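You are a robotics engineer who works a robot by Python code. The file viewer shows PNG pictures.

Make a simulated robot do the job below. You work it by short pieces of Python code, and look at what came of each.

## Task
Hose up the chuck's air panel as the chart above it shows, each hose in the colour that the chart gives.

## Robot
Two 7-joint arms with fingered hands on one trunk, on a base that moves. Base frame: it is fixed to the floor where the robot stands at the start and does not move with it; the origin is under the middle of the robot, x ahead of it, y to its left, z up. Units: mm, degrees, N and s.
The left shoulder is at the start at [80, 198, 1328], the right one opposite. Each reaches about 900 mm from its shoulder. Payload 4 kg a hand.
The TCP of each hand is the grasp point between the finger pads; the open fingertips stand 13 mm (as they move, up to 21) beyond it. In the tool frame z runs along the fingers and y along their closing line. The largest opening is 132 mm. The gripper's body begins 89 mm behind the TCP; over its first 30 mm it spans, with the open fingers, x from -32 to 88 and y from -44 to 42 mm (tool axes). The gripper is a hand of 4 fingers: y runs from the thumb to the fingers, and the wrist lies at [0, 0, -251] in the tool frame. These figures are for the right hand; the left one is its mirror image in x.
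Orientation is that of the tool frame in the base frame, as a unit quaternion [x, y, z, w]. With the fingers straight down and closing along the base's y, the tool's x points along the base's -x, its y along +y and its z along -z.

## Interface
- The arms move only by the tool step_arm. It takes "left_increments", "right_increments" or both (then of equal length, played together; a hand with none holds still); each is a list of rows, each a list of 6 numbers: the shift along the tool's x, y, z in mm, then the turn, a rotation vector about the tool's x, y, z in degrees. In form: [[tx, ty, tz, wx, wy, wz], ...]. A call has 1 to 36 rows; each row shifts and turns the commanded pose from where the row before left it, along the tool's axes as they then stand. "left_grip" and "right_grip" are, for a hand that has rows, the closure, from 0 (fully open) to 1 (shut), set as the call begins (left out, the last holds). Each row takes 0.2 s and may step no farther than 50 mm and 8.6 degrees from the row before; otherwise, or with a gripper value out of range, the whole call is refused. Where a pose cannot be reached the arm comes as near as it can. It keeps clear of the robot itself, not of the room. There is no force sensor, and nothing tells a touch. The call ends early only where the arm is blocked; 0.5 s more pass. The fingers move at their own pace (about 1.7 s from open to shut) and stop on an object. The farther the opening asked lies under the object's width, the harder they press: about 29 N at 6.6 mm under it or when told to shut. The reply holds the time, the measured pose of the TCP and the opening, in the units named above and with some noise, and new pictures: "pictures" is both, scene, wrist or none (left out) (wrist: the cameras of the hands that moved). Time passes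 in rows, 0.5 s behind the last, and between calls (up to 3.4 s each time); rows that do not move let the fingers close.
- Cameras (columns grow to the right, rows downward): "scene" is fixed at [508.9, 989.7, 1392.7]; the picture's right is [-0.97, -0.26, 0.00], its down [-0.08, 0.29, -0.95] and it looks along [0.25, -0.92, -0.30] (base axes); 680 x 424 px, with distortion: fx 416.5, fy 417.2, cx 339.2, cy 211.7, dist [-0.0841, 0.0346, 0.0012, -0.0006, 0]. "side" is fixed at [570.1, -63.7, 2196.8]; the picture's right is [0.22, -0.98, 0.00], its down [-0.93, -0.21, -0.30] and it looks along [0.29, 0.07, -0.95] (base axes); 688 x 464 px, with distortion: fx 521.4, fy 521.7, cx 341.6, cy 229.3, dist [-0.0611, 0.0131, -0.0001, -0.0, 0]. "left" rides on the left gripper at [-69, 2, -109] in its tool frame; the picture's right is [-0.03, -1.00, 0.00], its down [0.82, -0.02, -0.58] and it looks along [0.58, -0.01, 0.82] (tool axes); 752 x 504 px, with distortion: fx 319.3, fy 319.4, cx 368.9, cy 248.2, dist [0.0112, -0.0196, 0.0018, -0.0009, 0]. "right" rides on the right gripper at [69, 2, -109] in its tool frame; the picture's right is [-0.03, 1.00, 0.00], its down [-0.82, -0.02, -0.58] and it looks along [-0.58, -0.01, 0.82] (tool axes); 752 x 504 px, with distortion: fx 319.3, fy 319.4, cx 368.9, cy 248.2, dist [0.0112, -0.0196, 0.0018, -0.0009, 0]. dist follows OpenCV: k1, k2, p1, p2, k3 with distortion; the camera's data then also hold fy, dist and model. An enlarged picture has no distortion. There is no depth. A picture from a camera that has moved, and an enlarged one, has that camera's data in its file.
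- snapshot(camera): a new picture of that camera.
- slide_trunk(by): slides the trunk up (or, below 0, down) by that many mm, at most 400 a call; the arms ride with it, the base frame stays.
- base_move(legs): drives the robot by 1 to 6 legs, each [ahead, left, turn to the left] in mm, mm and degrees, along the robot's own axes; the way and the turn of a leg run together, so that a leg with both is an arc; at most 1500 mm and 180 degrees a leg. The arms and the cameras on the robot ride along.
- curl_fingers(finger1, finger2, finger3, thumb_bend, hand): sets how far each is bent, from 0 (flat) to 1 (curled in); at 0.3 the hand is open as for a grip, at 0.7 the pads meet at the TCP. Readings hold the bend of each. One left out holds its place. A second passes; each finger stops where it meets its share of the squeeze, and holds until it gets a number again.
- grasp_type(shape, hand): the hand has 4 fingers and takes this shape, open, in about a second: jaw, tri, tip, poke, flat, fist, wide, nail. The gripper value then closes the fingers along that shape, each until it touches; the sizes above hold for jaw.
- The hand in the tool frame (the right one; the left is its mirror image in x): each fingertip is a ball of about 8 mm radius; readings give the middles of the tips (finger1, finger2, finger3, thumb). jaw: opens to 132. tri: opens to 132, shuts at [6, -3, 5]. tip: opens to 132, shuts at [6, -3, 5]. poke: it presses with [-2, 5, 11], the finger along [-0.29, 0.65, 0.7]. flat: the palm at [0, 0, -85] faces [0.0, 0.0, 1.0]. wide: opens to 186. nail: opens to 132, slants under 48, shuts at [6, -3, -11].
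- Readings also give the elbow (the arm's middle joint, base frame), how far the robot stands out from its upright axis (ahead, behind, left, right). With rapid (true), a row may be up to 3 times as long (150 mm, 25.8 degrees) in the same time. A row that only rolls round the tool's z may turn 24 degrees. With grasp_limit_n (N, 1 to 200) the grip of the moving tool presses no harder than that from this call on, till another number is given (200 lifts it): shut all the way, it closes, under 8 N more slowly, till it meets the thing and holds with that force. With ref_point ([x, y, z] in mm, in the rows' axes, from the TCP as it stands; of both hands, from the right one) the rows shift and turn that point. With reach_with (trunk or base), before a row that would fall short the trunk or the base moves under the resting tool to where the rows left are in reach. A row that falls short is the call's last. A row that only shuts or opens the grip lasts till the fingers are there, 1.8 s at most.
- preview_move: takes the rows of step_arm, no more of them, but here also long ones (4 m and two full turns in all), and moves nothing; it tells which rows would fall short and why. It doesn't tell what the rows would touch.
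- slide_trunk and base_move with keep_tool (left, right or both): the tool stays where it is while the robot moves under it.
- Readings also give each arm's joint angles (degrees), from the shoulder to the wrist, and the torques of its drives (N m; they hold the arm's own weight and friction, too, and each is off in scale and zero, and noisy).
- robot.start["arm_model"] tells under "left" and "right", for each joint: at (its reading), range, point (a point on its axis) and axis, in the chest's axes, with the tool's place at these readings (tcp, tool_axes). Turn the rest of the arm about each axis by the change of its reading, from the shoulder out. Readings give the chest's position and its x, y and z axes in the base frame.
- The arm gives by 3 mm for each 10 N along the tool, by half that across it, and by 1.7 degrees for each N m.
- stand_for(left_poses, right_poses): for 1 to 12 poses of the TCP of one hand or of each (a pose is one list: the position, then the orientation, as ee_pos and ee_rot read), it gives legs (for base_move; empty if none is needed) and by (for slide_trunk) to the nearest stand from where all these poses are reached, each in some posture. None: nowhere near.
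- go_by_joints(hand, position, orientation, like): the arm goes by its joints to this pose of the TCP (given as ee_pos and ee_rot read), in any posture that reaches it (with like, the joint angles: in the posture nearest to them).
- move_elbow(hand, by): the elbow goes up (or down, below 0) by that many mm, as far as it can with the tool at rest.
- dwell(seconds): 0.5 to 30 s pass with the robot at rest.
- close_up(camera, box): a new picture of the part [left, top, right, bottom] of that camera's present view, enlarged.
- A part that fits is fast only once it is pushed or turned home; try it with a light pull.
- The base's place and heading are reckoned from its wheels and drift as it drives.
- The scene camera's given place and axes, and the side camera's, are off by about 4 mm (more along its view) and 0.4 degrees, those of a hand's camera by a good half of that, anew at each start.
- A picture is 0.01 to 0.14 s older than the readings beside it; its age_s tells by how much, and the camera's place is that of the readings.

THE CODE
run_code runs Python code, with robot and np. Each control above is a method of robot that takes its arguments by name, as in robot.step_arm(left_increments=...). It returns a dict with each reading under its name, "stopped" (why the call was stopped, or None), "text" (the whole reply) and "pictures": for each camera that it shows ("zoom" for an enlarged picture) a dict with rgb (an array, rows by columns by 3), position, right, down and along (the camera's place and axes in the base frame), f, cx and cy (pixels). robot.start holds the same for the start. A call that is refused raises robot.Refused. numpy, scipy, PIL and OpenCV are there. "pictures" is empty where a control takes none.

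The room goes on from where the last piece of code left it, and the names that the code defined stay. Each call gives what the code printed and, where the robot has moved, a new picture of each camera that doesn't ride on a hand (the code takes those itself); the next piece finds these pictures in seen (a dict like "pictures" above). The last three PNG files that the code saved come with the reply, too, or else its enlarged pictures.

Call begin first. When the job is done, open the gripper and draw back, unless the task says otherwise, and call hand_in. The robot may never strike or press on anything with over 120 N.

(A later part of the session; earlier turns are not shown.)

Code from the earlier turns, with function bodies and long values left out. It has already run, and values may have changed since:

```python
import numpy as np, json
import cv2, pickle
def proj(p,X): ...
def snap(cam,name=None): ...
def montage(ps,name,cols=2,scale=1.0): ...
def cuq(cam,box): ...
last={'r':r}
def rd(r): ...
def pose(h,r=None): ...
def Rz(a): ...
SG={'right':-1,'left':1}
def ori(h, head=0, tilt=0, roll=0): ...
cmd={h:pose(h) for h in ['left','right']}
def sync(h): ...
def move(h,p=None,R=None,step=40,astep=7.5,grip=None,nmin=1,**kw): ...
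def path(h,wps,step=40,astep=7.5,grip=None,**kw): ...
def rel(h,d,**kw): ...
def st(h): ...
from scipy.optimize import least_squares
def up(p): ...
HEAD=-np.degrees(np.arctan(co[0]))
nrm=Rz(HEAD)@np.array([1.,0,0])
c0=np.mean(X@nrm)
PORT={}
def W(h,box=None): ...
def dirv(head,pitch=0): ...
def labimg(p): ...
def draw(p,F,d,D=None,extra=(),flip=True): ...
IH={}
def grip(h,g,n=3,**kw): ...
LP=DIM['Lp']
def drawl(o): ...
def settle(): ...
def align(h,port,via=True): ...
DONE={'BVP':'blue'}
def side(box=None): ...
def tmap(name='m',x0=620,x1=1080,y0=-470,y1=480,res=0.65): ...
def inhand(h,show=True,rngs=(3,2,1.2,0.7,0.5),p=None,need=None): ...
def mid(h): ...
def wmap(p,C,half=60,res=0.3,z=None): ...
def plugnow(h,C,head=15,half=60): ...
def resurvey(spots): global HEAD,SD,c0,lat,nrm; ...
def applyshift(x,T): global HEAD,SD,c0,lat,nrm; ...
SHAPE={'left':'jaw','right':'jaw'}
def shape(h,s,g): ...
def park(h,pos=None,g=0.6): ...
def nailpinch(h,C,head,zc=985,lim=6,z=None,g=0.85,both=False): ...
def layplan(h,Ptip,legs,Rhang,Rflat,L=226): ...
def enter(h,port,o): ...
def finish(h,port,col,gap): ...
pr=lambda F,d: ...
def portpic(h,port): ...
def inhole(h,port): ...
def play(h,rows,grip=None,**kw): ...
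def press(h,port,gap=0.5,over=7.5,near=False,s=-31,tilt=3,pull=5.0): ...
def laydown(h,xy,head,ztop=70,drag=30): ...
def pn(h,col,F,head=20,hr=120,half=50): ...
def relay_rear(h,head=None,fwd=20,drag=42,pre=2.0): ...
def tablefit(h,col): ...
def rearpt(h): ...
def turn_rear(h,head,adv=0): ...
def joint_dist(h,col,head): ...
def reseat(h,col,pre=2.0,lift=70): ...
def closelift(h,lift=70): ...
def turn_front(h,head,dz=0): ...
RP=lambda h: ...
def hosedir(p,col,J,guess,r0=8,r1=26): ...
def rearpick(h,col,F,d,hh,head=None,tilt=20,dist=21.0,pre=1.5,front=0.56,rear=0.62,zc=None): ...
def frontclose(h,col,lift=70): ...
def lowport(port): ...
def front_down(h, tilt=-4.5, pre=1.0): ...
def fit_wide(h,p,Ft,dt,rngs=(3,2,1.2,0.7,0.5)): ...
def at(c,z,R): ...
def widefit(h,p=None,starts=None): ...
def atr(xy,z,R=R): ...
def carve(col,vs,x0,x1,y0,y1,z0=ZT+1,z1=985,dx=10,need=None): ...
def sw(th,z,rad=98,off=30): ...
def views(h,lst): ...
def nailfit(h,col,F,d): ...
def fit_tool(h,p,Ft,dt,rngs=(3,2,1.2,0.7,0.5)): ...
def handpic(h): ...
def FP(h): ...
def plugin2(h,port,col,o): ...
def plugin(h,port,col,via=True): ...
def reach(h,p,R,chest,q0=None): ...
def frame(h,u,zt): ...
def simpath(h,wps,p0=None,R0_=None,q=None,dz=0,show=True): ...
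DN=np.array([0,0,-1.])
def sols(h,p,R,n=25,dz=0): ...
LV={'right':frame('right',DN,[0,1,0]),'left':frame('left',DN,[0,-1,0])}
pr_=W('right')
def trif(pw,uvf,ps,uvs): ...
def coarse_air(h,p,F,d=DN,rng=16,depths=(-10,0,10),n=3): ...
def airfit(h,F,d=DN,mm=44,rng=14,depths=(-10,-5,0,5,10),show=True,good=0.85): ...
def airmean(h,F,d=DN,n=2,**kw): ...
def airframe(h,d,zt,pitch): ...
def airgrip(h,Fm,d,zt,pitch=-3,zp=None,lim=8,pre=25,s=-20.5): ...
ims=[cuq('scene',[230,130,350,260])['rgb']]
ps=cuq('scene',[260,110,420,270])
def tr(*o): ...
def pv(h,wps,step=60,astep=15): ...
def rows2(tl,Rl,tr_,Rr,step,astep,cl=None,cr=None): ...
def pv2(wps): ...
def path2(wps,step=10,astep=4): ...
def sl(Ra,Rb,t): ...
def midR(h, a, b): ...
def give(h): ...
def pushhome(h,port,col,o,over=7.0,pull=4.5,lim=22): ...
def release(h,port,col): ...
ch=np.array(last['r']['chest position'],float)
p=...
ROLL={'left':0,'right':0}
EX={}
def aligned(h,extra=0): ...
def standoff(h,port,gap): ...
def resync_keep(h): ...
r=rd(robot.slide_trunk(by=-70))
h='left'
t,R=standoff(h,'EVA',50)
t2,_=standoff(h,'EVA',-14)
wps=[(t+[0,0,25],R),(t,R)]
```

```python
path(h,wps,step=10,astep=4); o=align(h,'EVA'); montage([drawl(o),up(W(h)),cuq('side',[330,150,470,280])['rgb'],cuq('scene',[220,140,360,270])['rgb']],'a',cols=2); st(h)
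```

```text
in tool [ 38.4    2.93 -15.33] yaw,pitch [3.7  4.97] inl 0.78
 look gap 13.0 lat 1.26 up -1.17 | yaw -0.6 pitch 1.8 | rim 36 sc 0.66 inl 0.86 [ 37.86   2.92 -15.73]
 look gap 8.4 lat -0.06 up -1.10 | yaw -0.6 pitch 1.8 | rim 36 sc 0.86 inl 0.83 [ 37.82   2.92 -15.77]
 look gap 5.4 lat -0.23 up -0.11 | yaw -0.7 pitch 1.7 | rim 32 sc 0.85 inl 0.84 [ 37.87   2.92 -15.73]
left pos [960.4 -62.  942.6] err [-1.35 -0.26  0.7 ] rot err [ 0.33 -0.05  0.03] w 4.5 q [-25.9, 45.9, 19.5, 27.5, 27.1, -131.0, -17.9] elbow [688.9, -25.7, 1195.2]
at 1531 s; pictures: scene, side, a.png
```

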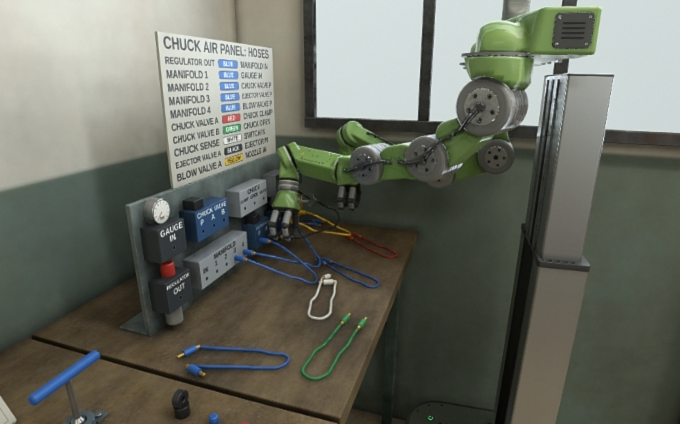

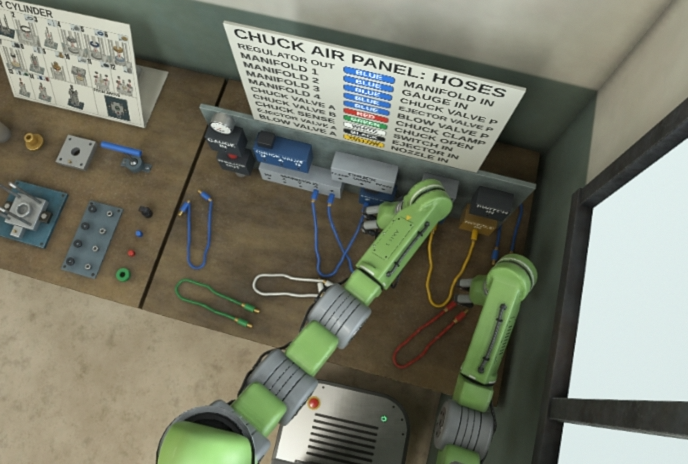

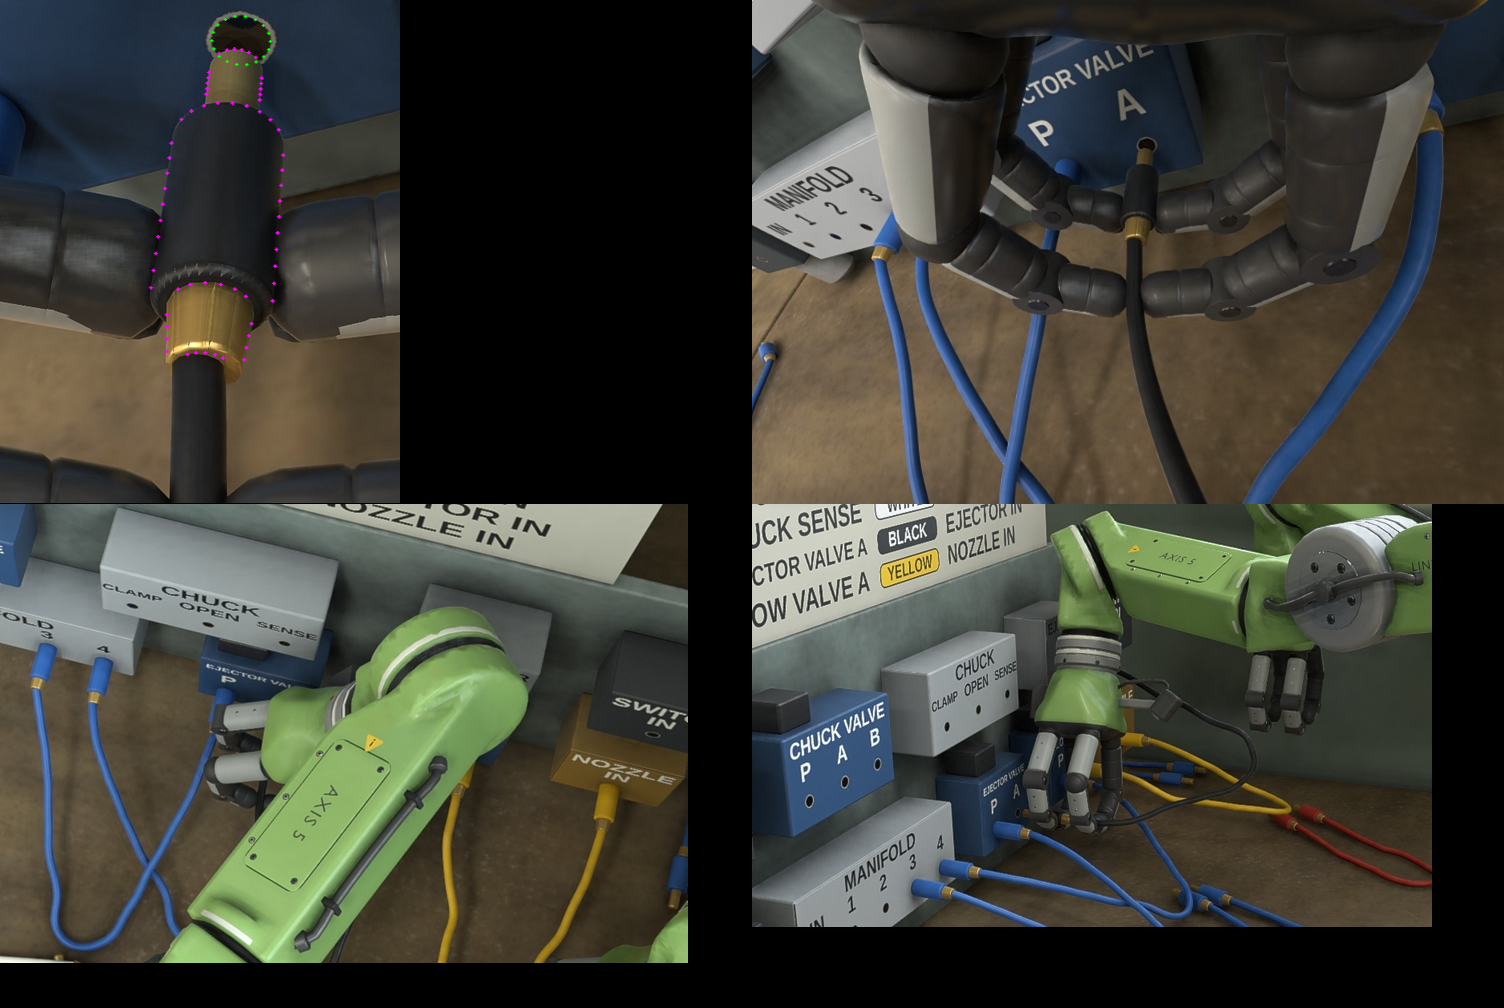

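```python
EX['EVA']=0.5
def standoff(h,port,gap):
    R,x=aligned(h); Ft,dt=IH[h]
    ex=np.clip(EX.get(port,2.0 if lowport(port) else -1.0)-x[1],0,4.8); R=ori(h,x[0],x[1]+ex,ROLL[h])
    return PORT[port]-gap*nrm-R@(Ft+LP*dt),R
def handpic(h):
    dv=0 if SHAPE[h]=='jaw' else 28
    return W(h,[369-110,248-47+dv,369+110,248+100+dv])
o=align(h,'EVA',via=False); im=pushhome(h,'EVA','black',o,lim=14); montage([im,cuq('scene',[220,140,360,270])['rgb']],'a',cols=2); print(DONE)
```

```text
look gap 13.3 lat 0.08 up -1.86 | yaw -1.5 pitch 3.5 | rim 48 sc 0.89 inl 0.83 [ 37.91   2.92 -15.72]
 look gap 7.7 lat 0.85 up 0.22 | yaw -1.7 pitch 3.7 | rim 36 sc 0.86 inl 0.83 [ 38.09   2.92 -15.62]
 look gap 5.6 lat -0.00 up -0.45 | yaw -1.6 pitch 3.7 | rim 31 sc 0.84 inl 0.84 [ 37.9    2.91 -15.72]
 chk gap 8.5 (11.8) lat -3.0 up 2.0 | pitch 4.2 give 1.4 J6 -0.12 inl 0.72
 push gaps [9.54 4.3  5.17 0.72 0.77 0.64] give [ 0.8   1.22  4.15  4.7   7.12 -4.21] J6 [-0.12, 0.18, 0.65, 0.37, 0.62, -1.22]
 EVA seat gap 0.28 lat -0.01 | match 0.98 inl 0.67
{'BVP': 'blue', 'M4': 'blue', 'EVP': 'blue', 'M3': ('blue', 0.37), 'BVA': ('yellow', -0.49), 'NOZ': ('yellow', -0.68), 'EJ': ('black', 0.08), 'EVA': ('black', 0.28)}
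at 1548 s; pictures: scene, side, a.png
```

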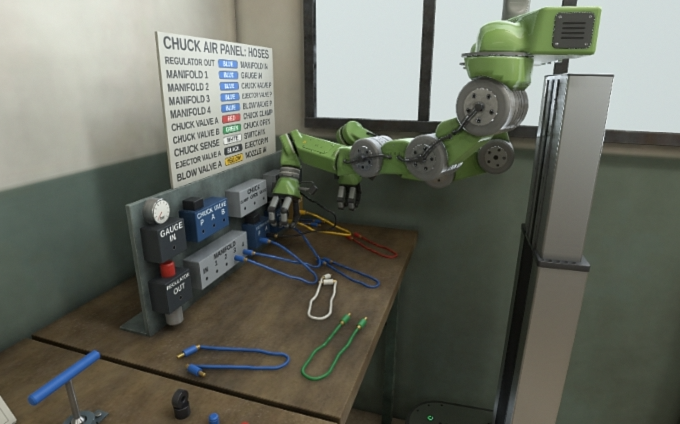

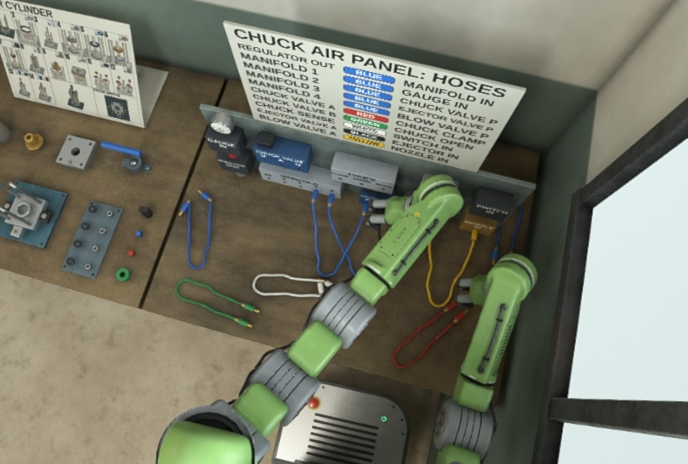

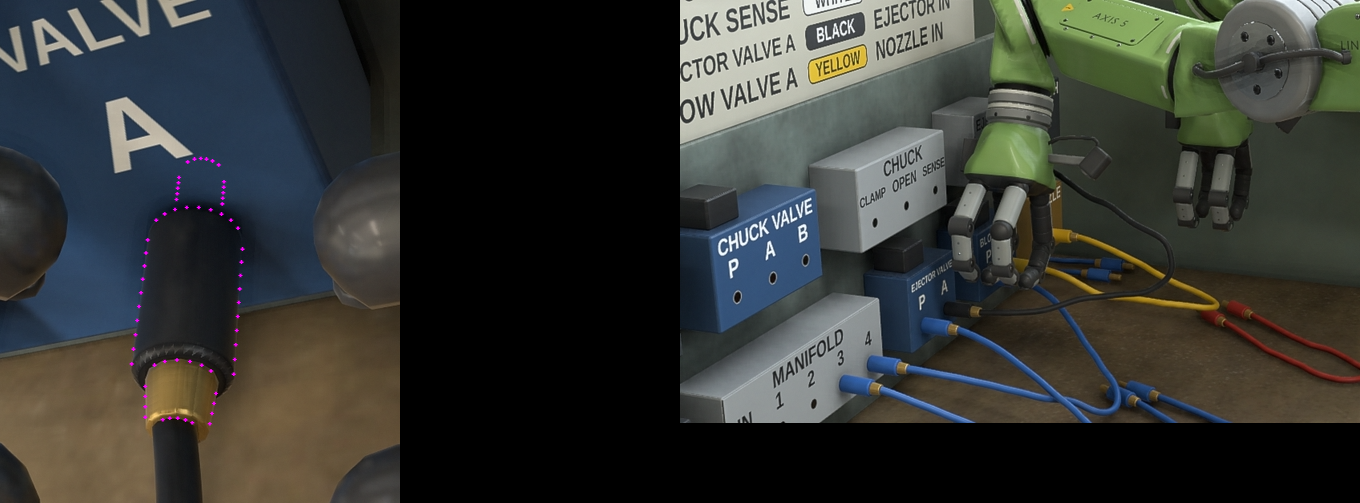

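```python
p0,R=cmd[h]; ROLL[h]=0
wps=[(p0-40*nrm+[0,45,5],ori(h,HEAD,0,12)),([860,120,1000],ori(h,0,0))]
if pv(h,wps): path(h,wps,step=12)
r=rd(robot.slide_trunk(by=80)); print(r['chest position']); settle(); sync('left'); sync('right')
path2([([850,230,1030],ori('left',0,0),[830,-330,1020],ori('right',0,0))],step=25)
r=rd(robot.base_move(legs=[[0,99,0]])); print(r['stopped'],r['robot x, y, heading']); settle(); sync('left'); sync('right')
move('left',[830,420,1030],ori('left',0,0),step=25); move('right',[830,-330,1030],ori('right',0,0),step=25)
tmap('m',y1=470)
```

```text
[353.5, -97.9, 1428.2]
None [351.9, 2.1, 0.1]
at 1562 s; pictures: scene, side, m.png
```

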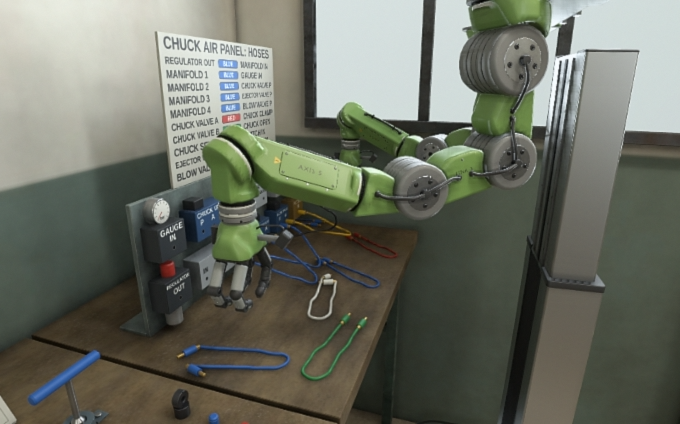

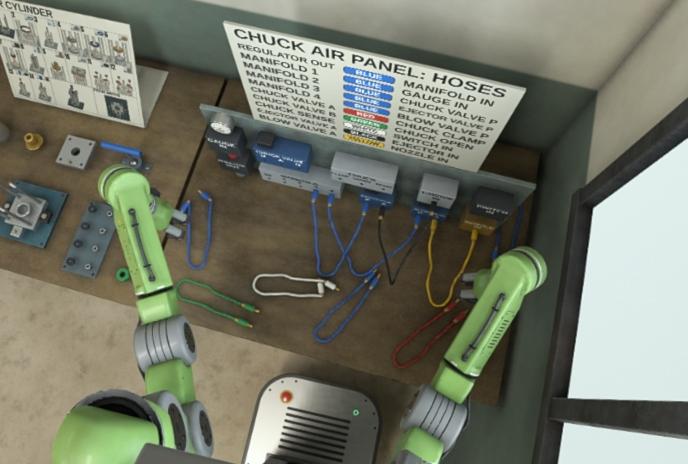

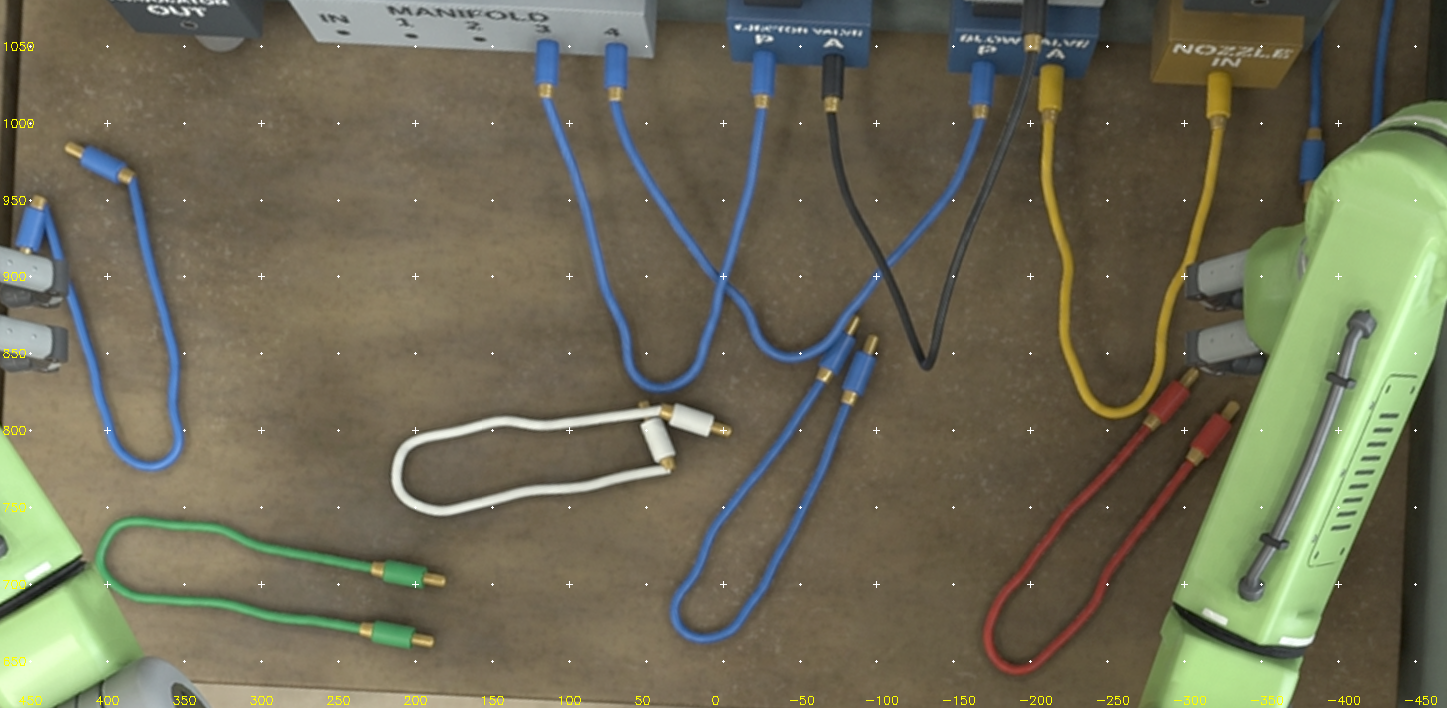

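```python
BY=0
def Y(p): return np.array(p,float)+[0,BY,0]
def MIR(h,p): return Y([p[0],p[1]*(1 if h=='left' else -1),p[2]])
def go(h,wps,step=15,astep=6):
    if not pv(h,wps): raise RuntimeError('preview not clear')
    return path(h,wps,step=step,astep=astep)
def tolevel(h):
    go(h,[(MIR(h,[850,200,1060]),midR(h,90,55)),(MIR(h,[850,120,1090]),midR(h,70,25)),(MIR(h,[845,70,1095]),LV[h])],step=20,astep=7); shape(h,'nail',0.72)
def hang(h,first=None):
    s=1 if h=='left' else -1; p0,R=cmd[h]
    wps=([(np.r_[p0[:2],960],R)] if first is None else first)+[(MIR(h,[850,250,1050]),ori(h,-30*s,10)),(MIR(h,[850,230,1110]),ori(h,-60*s,28)),(MIR(h,[850,200,1160]),ori(h,-80*s,43)),(MIR(h,[850,110,1205]),ori(h,-90*s,52))]
    go(h,wps,step=10,astep=5)
tolevel('right')
ims=nailpinch('left',[772,212],3,zc=980,lim=8); montage(ims,'b',cols=2,scale=0.6)
hang('left',[([800,225,950],ori('left',0,0))]); rd(robot.dwell(seconds=15))
pr_=W('right'); ps=cuq('scene',[230,130,380,280]); montage([pr_['rgb'],ps['rgb']],'a',cols=2)
```

```text
NOTE ["stopped in row 7 (left hand): the arm was blocked (arm near the robot's body); the commanded pose is now the measured one"]
Traceback (most recent call last):
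  File "code187", line 14, in <module>
    ims=nailpinch('left',[772,212],3,zc=980,lim=8); montage(ims,'b',cols=2,scale=0.6)
  File "code71", line 18, in nailpinch
    path(h,[(np.r_[p0[:2],max(zc,p0[2])],None),(np.r_[xy,zc],R)]); shape(h,'nail',g)
    ~~~~^^^^^^^^^^^^^^^^^^^^^^^^^^^^^^^^^^^^^^^^^^^^^^^^^^^^^^^^^
  File "code6", line 51, in path
    cmd[h]=(p0,Ra); return play(h,rows,grip,**kw)
                           ~~~~^^^^^^^^^^^^^^^^^^
  File "code82", line 22, in play
    sync(h); raise RuntimeError('move ended early: %s'%r['stopped'])
             ^^^^^^^^^^^^^^^^^^^^^^^^^^^^^^^^^^^^^^^^^^^^^^^^^^^^^^^
RuntimeError: move ended early: stopped in row 7 (left hand): the arm was blocked (arm near the robot's body); the commanded pose is now the measured one
at 1571 s; pictures: scene, side
```

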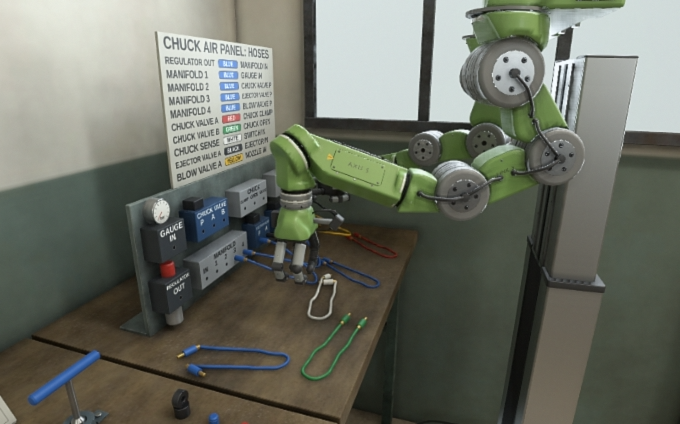

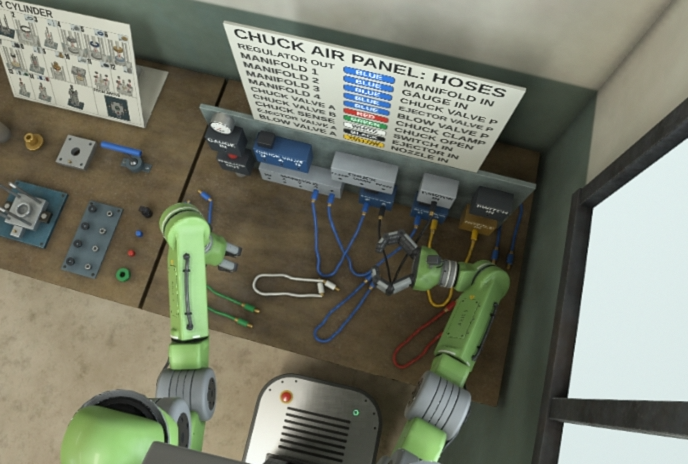

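```python
def basepos(): return np.array(last['r']['robot x, y, heading'],float)
def baseto(x,y,keep=None):
    global BY
    b=basepos(); dv=Rz(-b[2])@np.array([x-b[0],y-b[1],0]); kw={'keep_tool':keep} if keep else {}
    r=rd(robot.base_move(legs=[[float(dv[0]),float(dv[1]),float(-b[2])]],**kw)); settle(); print('base',basepos(),r['stopped']); sync('left'); sync('right'); BY=y
    if r['stopped']: raise RuntimeError('base stopped')
go('left',[([830,260,1000],ori('left',0,0))]); baseto(250,0)
ims=nailpinch('left',[772,212],3,zc=980,lim=8); montage(ims,'b',cols=2,scale=0.6)
go('left',[([790,235,950],ori('left',0,0)),([850,270,990],ori('left',0,0))],step=10); baseto(348,0,keep='left')
hang('left',[]); rd(robot.dwell(seconds=15))
pr_=W('right'); ps=cuq('scene',[230,130,380,280]); montage([pr_['rgb'],ps['rgb']],'a',cols=2)
```

```text
base [258.5   2.6   0.1] None
 pinch gaps front 16.1 rear 9.8
base [344.1   2.7  -0.1] None
at 1613 s; pictures: scene, side, b.png, a.png
```

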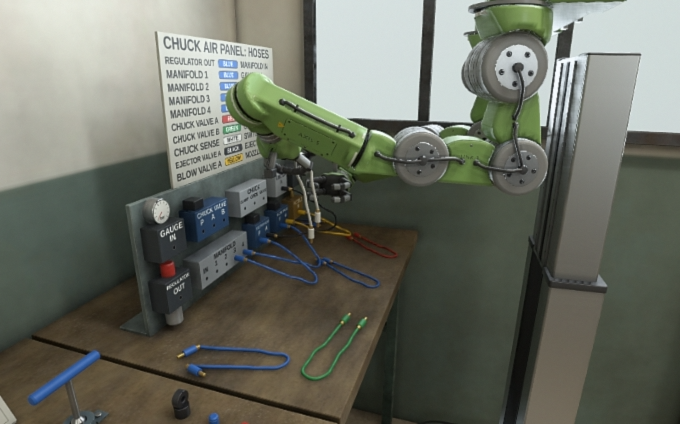

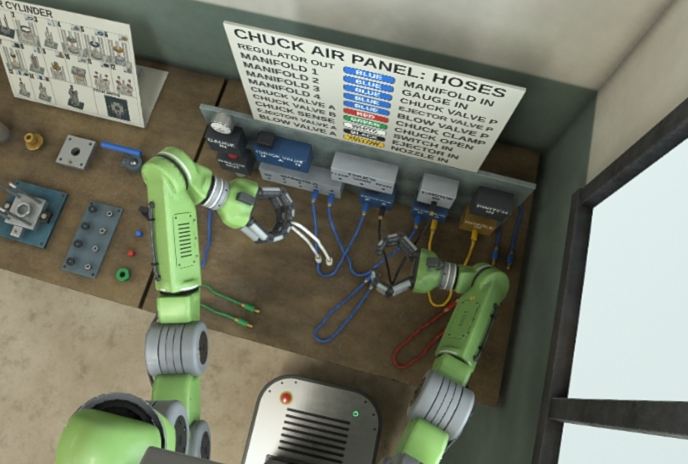

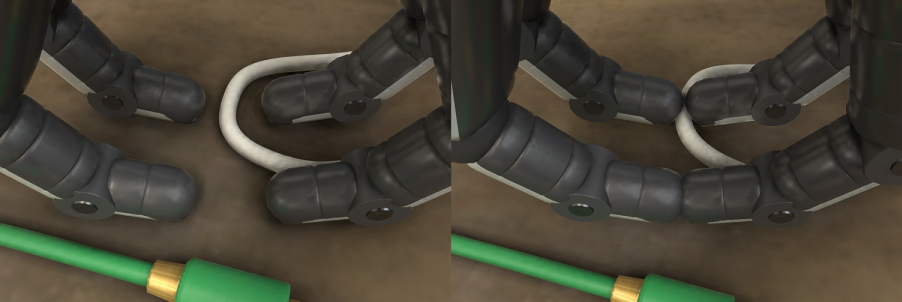

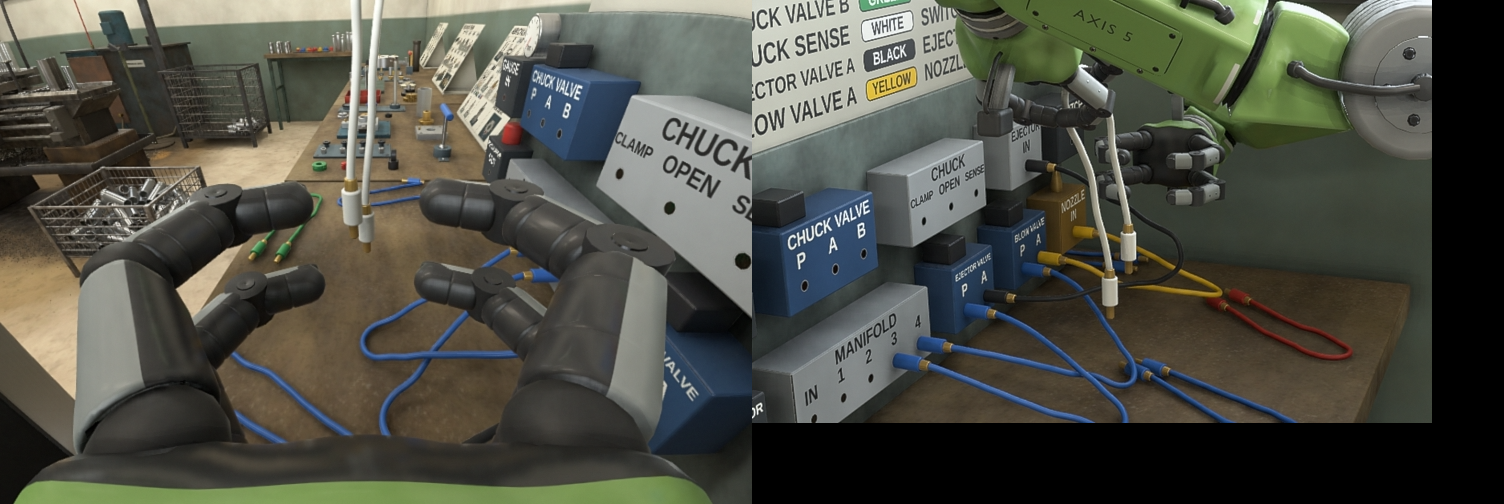

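```python
Fa=tr((pr_,(351,224)),(ps,(377,260))); print(Fa)
h='right'; Fm,d,e,p=airmean(h,Fa,DN)
im=airgrip(h,Fm,d,[0,1,0],pitch=-5); montage([im,mid(h)],'a',cols=2)
```

```text
[ 827.04   15.73 1045.9 ]
 air [ 827.26   22.6  1043.53] [-0. -0. -1.] in tool [ 51.37 -12.21  93.13] inl 0.97
 air [ 827.43   22.63 1043.51] [-0. -0. -1.] in tool [ 51.4  -12.03  93.16] inl 0.95
 air [ 825.39   21.98 1043.75] [-0.  0. -1.] in tool [37.42 -1.71 15.92] inl 0.97
 air [ 825.11   21.94 1043.9 ] [-0.  0. -1.] in tool [37.29 -2.09 15.85] inl 0.97
 air [ 825.09   23.46 1043.86] [-0.  0. -1.] in tool [39.11 -0.51 -8.55] inl 0.98
 air [ 825.37   23.51 1043.78] [ 0. -0. -1.] in tool [39.18 -0.21 -8.49] inl 0.98
 in tool [ 38.35   1.6  -13.82] yaw,pitch [4.75 6.67] inl 0.78
 tips [  7.7 -10.3  12.1 -12.5 -11.  -10.7 -10.3 -10. ]
at 1624 s; pictures: scene, side, a.png
```

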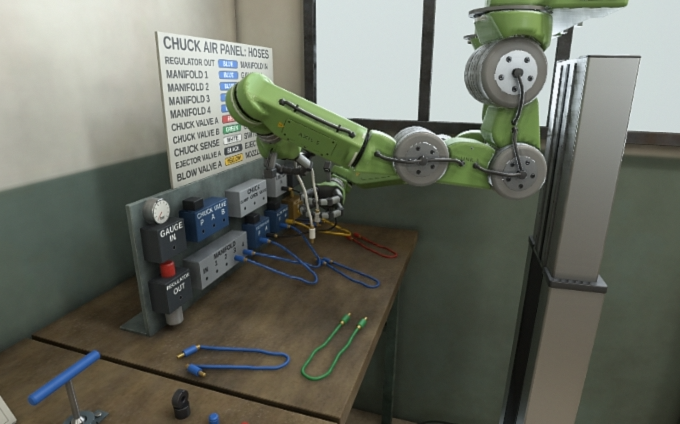

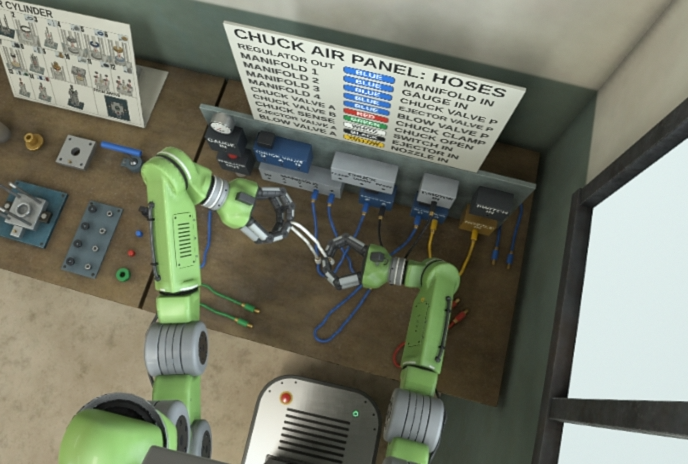

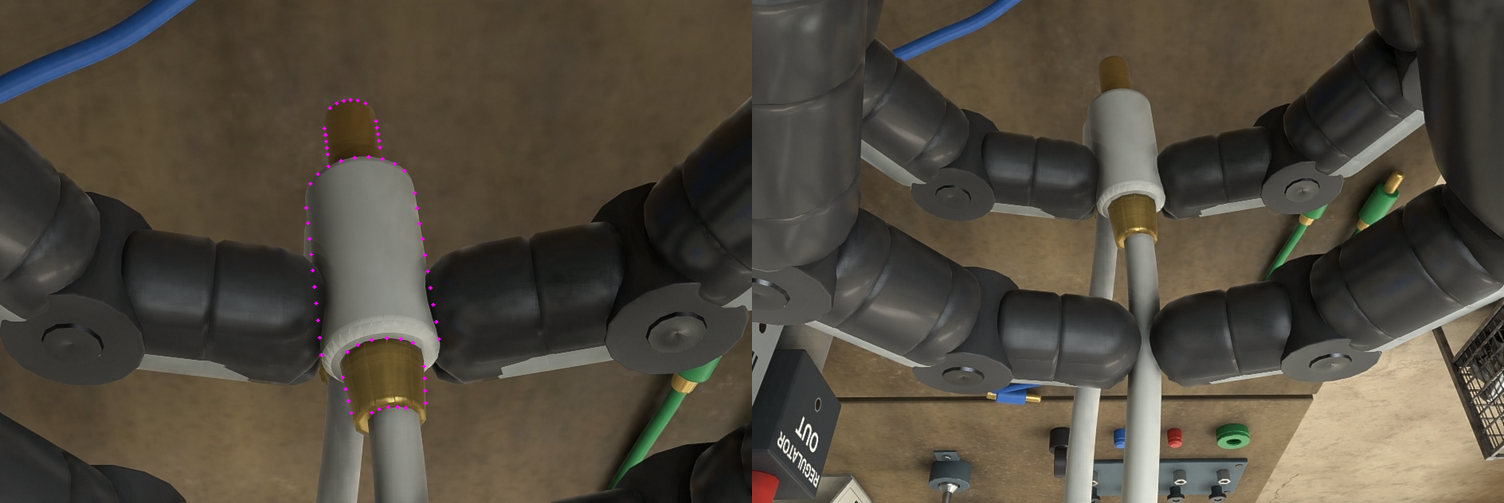

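```python
s0=snap('scene'); t0=side()
for a,b in [((156,32),(224,22)),((171,188),(256,118)),((272,48),(527,89))]:
    X=tr((s0,a),(t0,b)); print(X,'behind face %.0f'%(X@nrm-c0),proj(s0,X),proj(t0,X))
def letdown(hold,pick):
    s=1 if hold=='left' else -1
    # the picking hand rises first, so that the hose only has a short way to fall
    grip(hold,0.9,3); grip(hold,0.72,4,grasp_limit_n=200)
    go(hold,[(MIR(hold,[850,205,1175]),ori(hold,-82*s,48)),(MIR(hold,[850,270,1080]),ori(hold,-50*s,18)),(MIR(hold,[850,290,1040]),ori(hold,0,0))],step=15)
    go(pick,[(MIR(pick,[890,30,1215]),LV[pick])],step=8); rd(robot.dwell(seconds=12)); inhand(pick)
letdown('left','right')
ps=cuq('scene',[260,110,420,270]); ptc=side([280,170,450,290]); montage([ps['rgb'],ptc['rgb'],W('right')['rgb']],'a',cols=2)
```

```text
[1082.68  245.77 1493.7 ] behind face 49 [156.21  32.17] [223.86  21.72]
[1085.78  244.52 1175.24] behind face 53 [172.11 188.51] [255.66 116.88]
[1056.02 -252.11 1497.92] behind face 47 [271.59  47.78] [527.14  89.89]
 in tool [ 38.36   1.65 -13.76] yaw,pitch [4.94 6.24] inl 0.73
at 1650 s; pictures: scene, side, a.png
```

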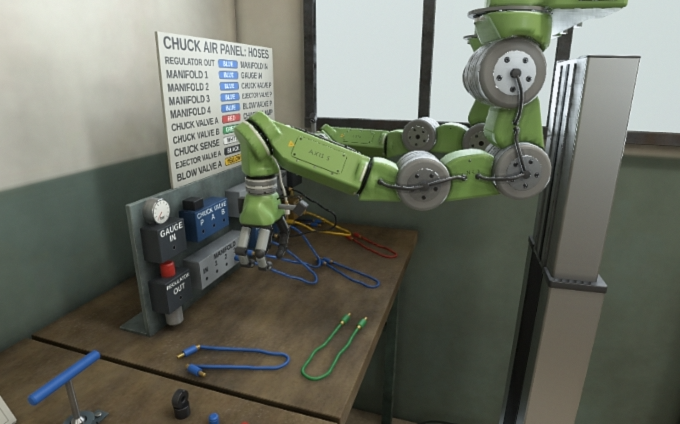

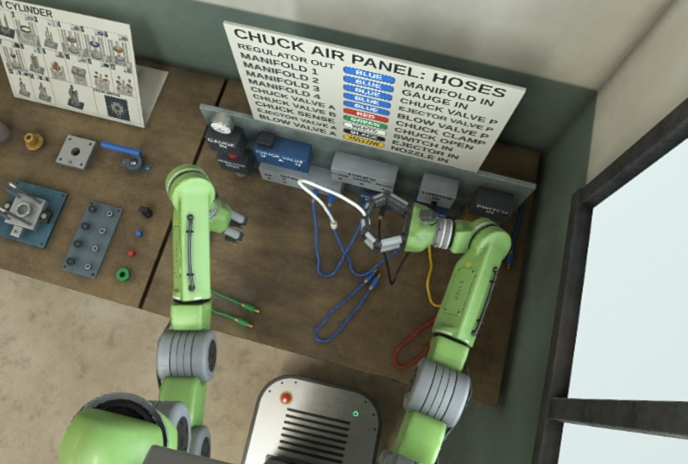

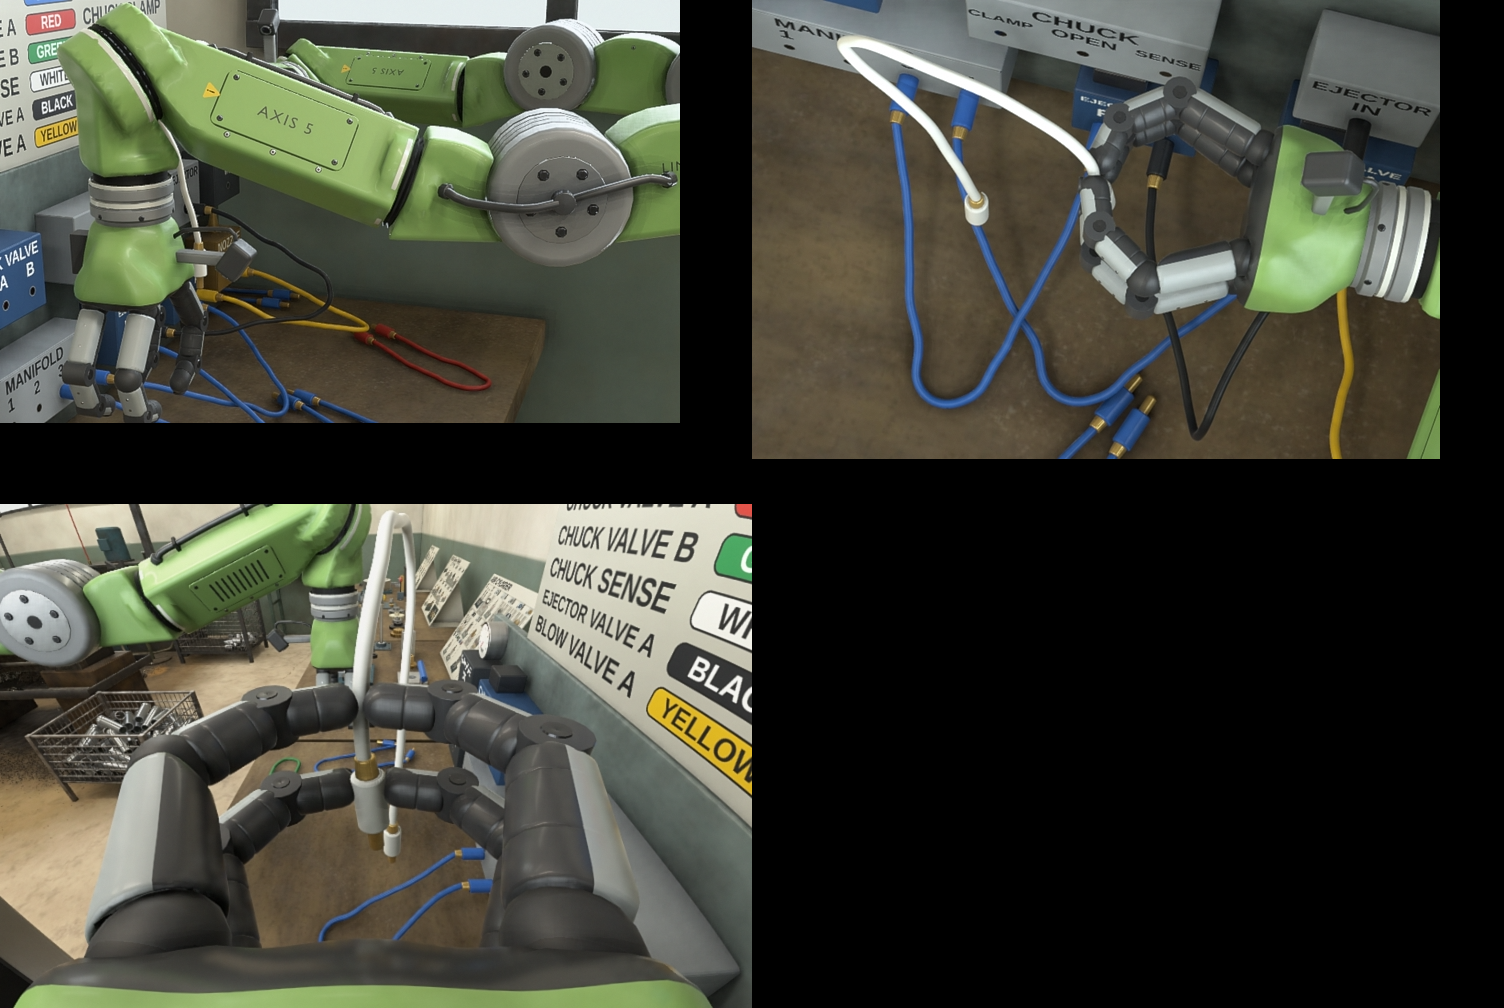

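```python
pw=W('right'); Fb=tr((pw,(392,349)),(ptc,(225,222))); print(Fb)
p,F,d,inl=airfit('right',Fb)
def hoselean(J,views,r0=6,r1=32):
    # direction of the hose as it leaves the joint, from its two edges in several pictures
    G=[]
    for p in views:
        L=cv2.GaussianBlur(labimg(p),(0,0),1.5); G.append((cv2.Sobel(L,cv2.CV_32F,1,0)/8,cv2.Sobel(L,cv2.CV_32F,0,1)/8))
    best=None; rr=np.arange(r0,r1,2.)
    for a in np.arange(-0.8,0.81,0.025):
        for b in np.arange(-0.8,0.81,0.025):
            u=np.array([a,b,1.]); u/=np.linalg.norm(u); sc=0
            for p,(gx,gy) in zip(views,G):
                v=J-p['position']; n=np.cross(v,u); n/=np.linalg.norm(n); C=J+rr[:,None]*u; X=np.r_[C+3*n,C-3*n]; q=proj(p,X); nn=proj(p,X+0.1*n)-q; nn/=np.linalg.norm(nn,axis=1)[:,None]
                q=np.rint(q).astype(int); q[:,0]=q[:,0].clip(0,gx.shape[1]-1); q[:,1]=q[:,1].clip(0,gx.shape[0]-1)
                sc+=np.tanh(np.linalg.norm(gx[q[:,1],q[:,0]]*nn[:,:1]+gy[q[:,1],q[:,0]]*nn[:,1:],axis=1)/3).mean()
            if best is None or sc>best[0]: best=(sc,u)
    return best[1],best[0]/len(views)
J=F-34*d
for q in [(205,170),(190,145),(170,120)]:
    for w in [(397,280),(399,255),(401,225)]:
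        X=tr((pw,w),(ptc,q)); er=np.linalg.norm(proj(pw,X)-w)+np.linalg.norm(proj(ptc,X)-q)/4
        print(q,w,np.round(X-J),round(er,1))
```

```text
[ 907.26   29.78 1055.58]
 air [ 907.83   29.2  1060.78] [-0. -0. -1.] in tool [152.58  15.68  59.48] inl 0.84
(205, 170) (397, 280) [ 5. 12. 29.] 2.4
(205, 170) (399, 255) [ 2. 11. 51.] 5.2
(205, 170) (401, 225) [-2.  9. 76.] 13.9
(190, 145) (397, 280) [12. 23. 23.] 14.6
(190, 145) (399, 255) [ 9. 21. 46.] 7.3
(190, 145) (401, 225) [ 5. 20. 72.] 1.1
(170, 120) (397, 280) [20. 36. 15.] 25.8
(170, 120) (399, 255) [16. 35. 39.] 18.6
(170, 120) (401, 225) [12. 33. 66.] 10.6
at 1650 s; pictures: 2023_zoom.png
```

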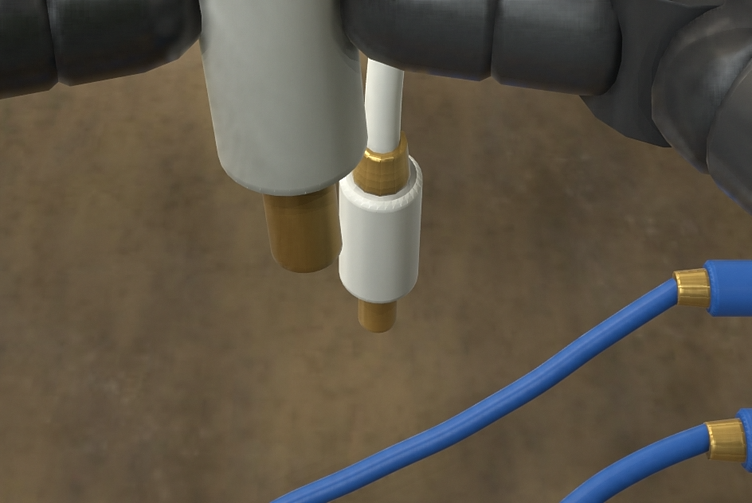

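```python
go('right',[([900,-35,1235],midR('right',30,0))],step=4,astep=2); rd(robot.dwell(seconds=15)); inhand('right')
pw=W('right'); ptc=side([280,170,450,290]); montage([pw['rgb'],ptc['rgb']],'a',cols=2)
```

```text
in tool [ 37.73   1.46 -14.26] yaw,pitch [4.09 6.13] inl 0.8
at 1668 s; pictures: scene, side, a.png
```

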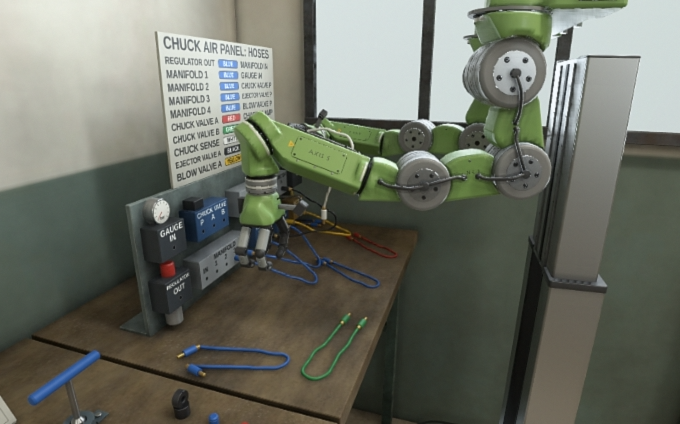

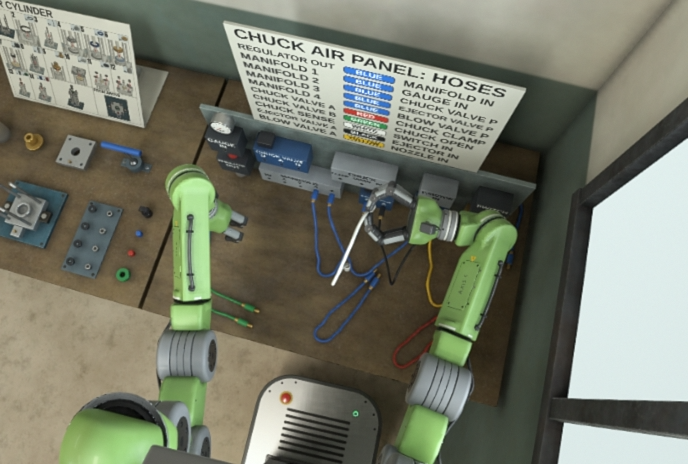

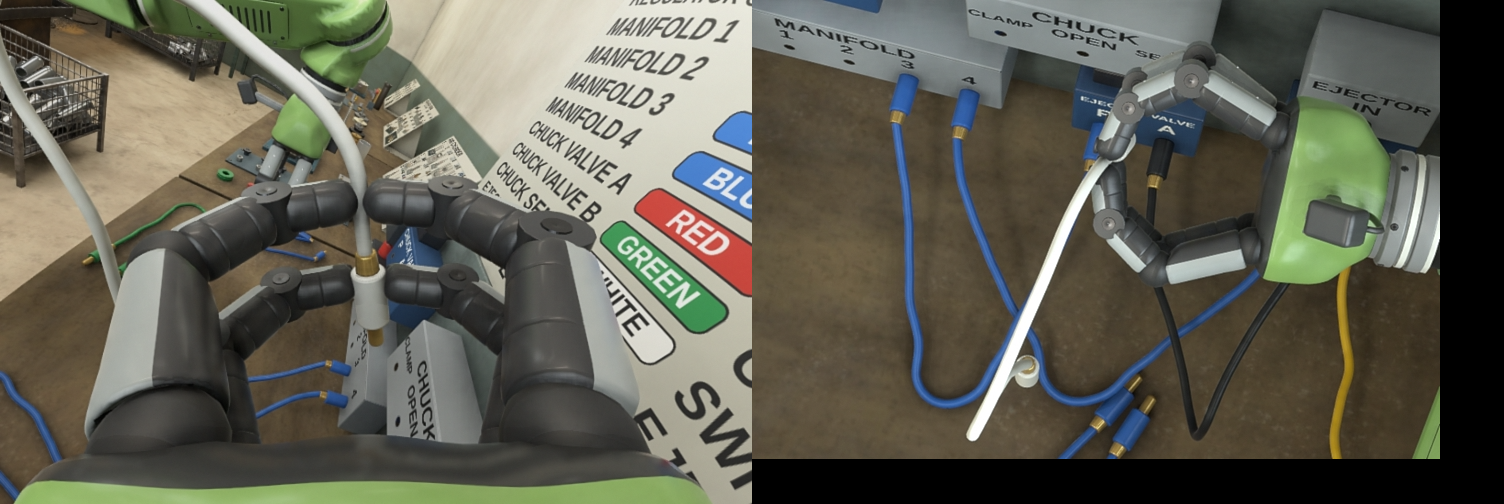

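```python
Fb=tr((snap('scene'),(324,220)),(ptc,(276,385))); print(Fb)
def second(h,Fb,az=80,pitch=-4):
    s=1 if h=='left' else -1; zt=dirv(-s*az); R=airframe(h,DN,zt,pitch); t=Fb+[0,0,38.5]
    go(h,[(MIR(h,[860,190,1050]),ori(h,0,0)),(t-95*zt+[30,0,-5],airframe(h,DN,dirv(-s*78),-1)),(t-50*zt,R)]); shape(h,'nail',0.72); rd(robot.dwell(seconds=6))
    Fm,d,e,p=airmean(h,Fb,DN,rng=22,depths=(-15,-8,0,8,15)); return Fm,d,zt,p
dv=np.array([835-Fb[0],-5-Fb[1],0]); print(dv); rel('right',dv,step=3); Fb=Fb+dv
Fm,d,zt,p=second('left',Fb); montage([draw(p,Fm,d,flip=False)],'a',cols=1)
```

```text
[ 820.35  -20.31 1040.47]
[14.65 15.31  0.  ]
 air [ 835.94   -5.26 1037.88] [-0. -0. -1.] in tool [38.35  4.22 52.14] inl 1.0
 air [ 835.95   -5.25 1037.9 ] [-0. -0. -1.] in tool [38.32  4.24 52.13] inl 1.0
at 1685 s; pictures: scene, side, a.png
```

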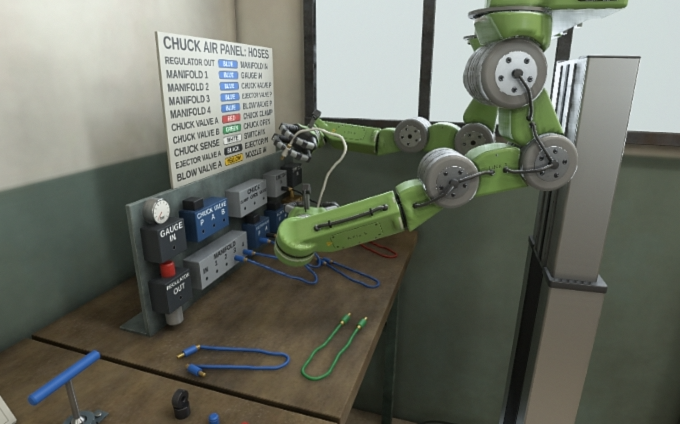

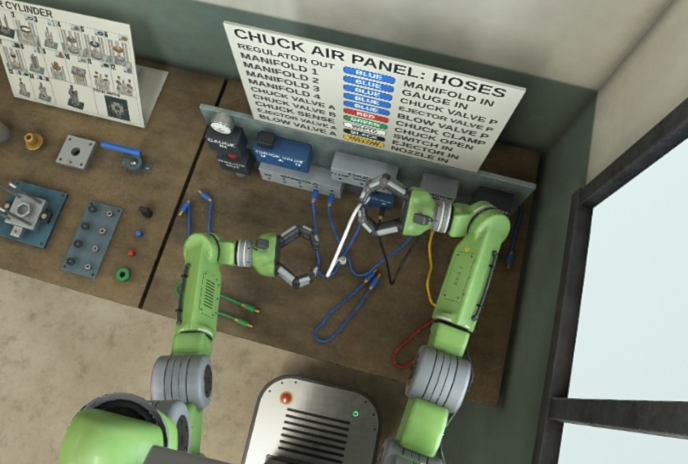

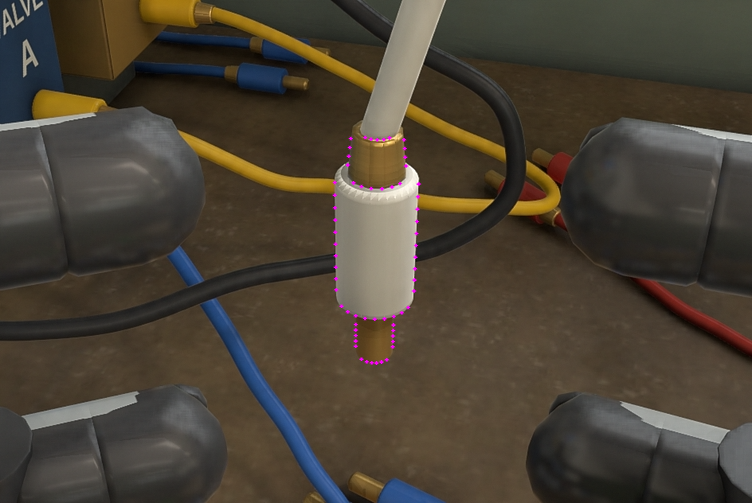

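```python
im=airgrip('left',Fm,d,zt,pitch=-3,zp=-11.8,pre=0); montage([im,mid('left')],'a',cols=2)
```

```text
air [ 835.94   -5.13 1037.77] [-0.  0. -1.] in tool [ 39.39   2.01 -12.53] inl 0.98
 air [ 835.99   -5.51 1037.67] [-0.  0. -1.] in tool [ 39.47   2.09 -12.12] inl 0.92
 in tool [ 39.73   4.32 -10.85] yaw,pitch [ 2.88 -2.54] inl 0.77
 tips [  5.6  -9.   12.4 -11.3 -11.9 -10.8 -10.5  -9.1]
at 1692 s; pictures: scene, side, a.png
```

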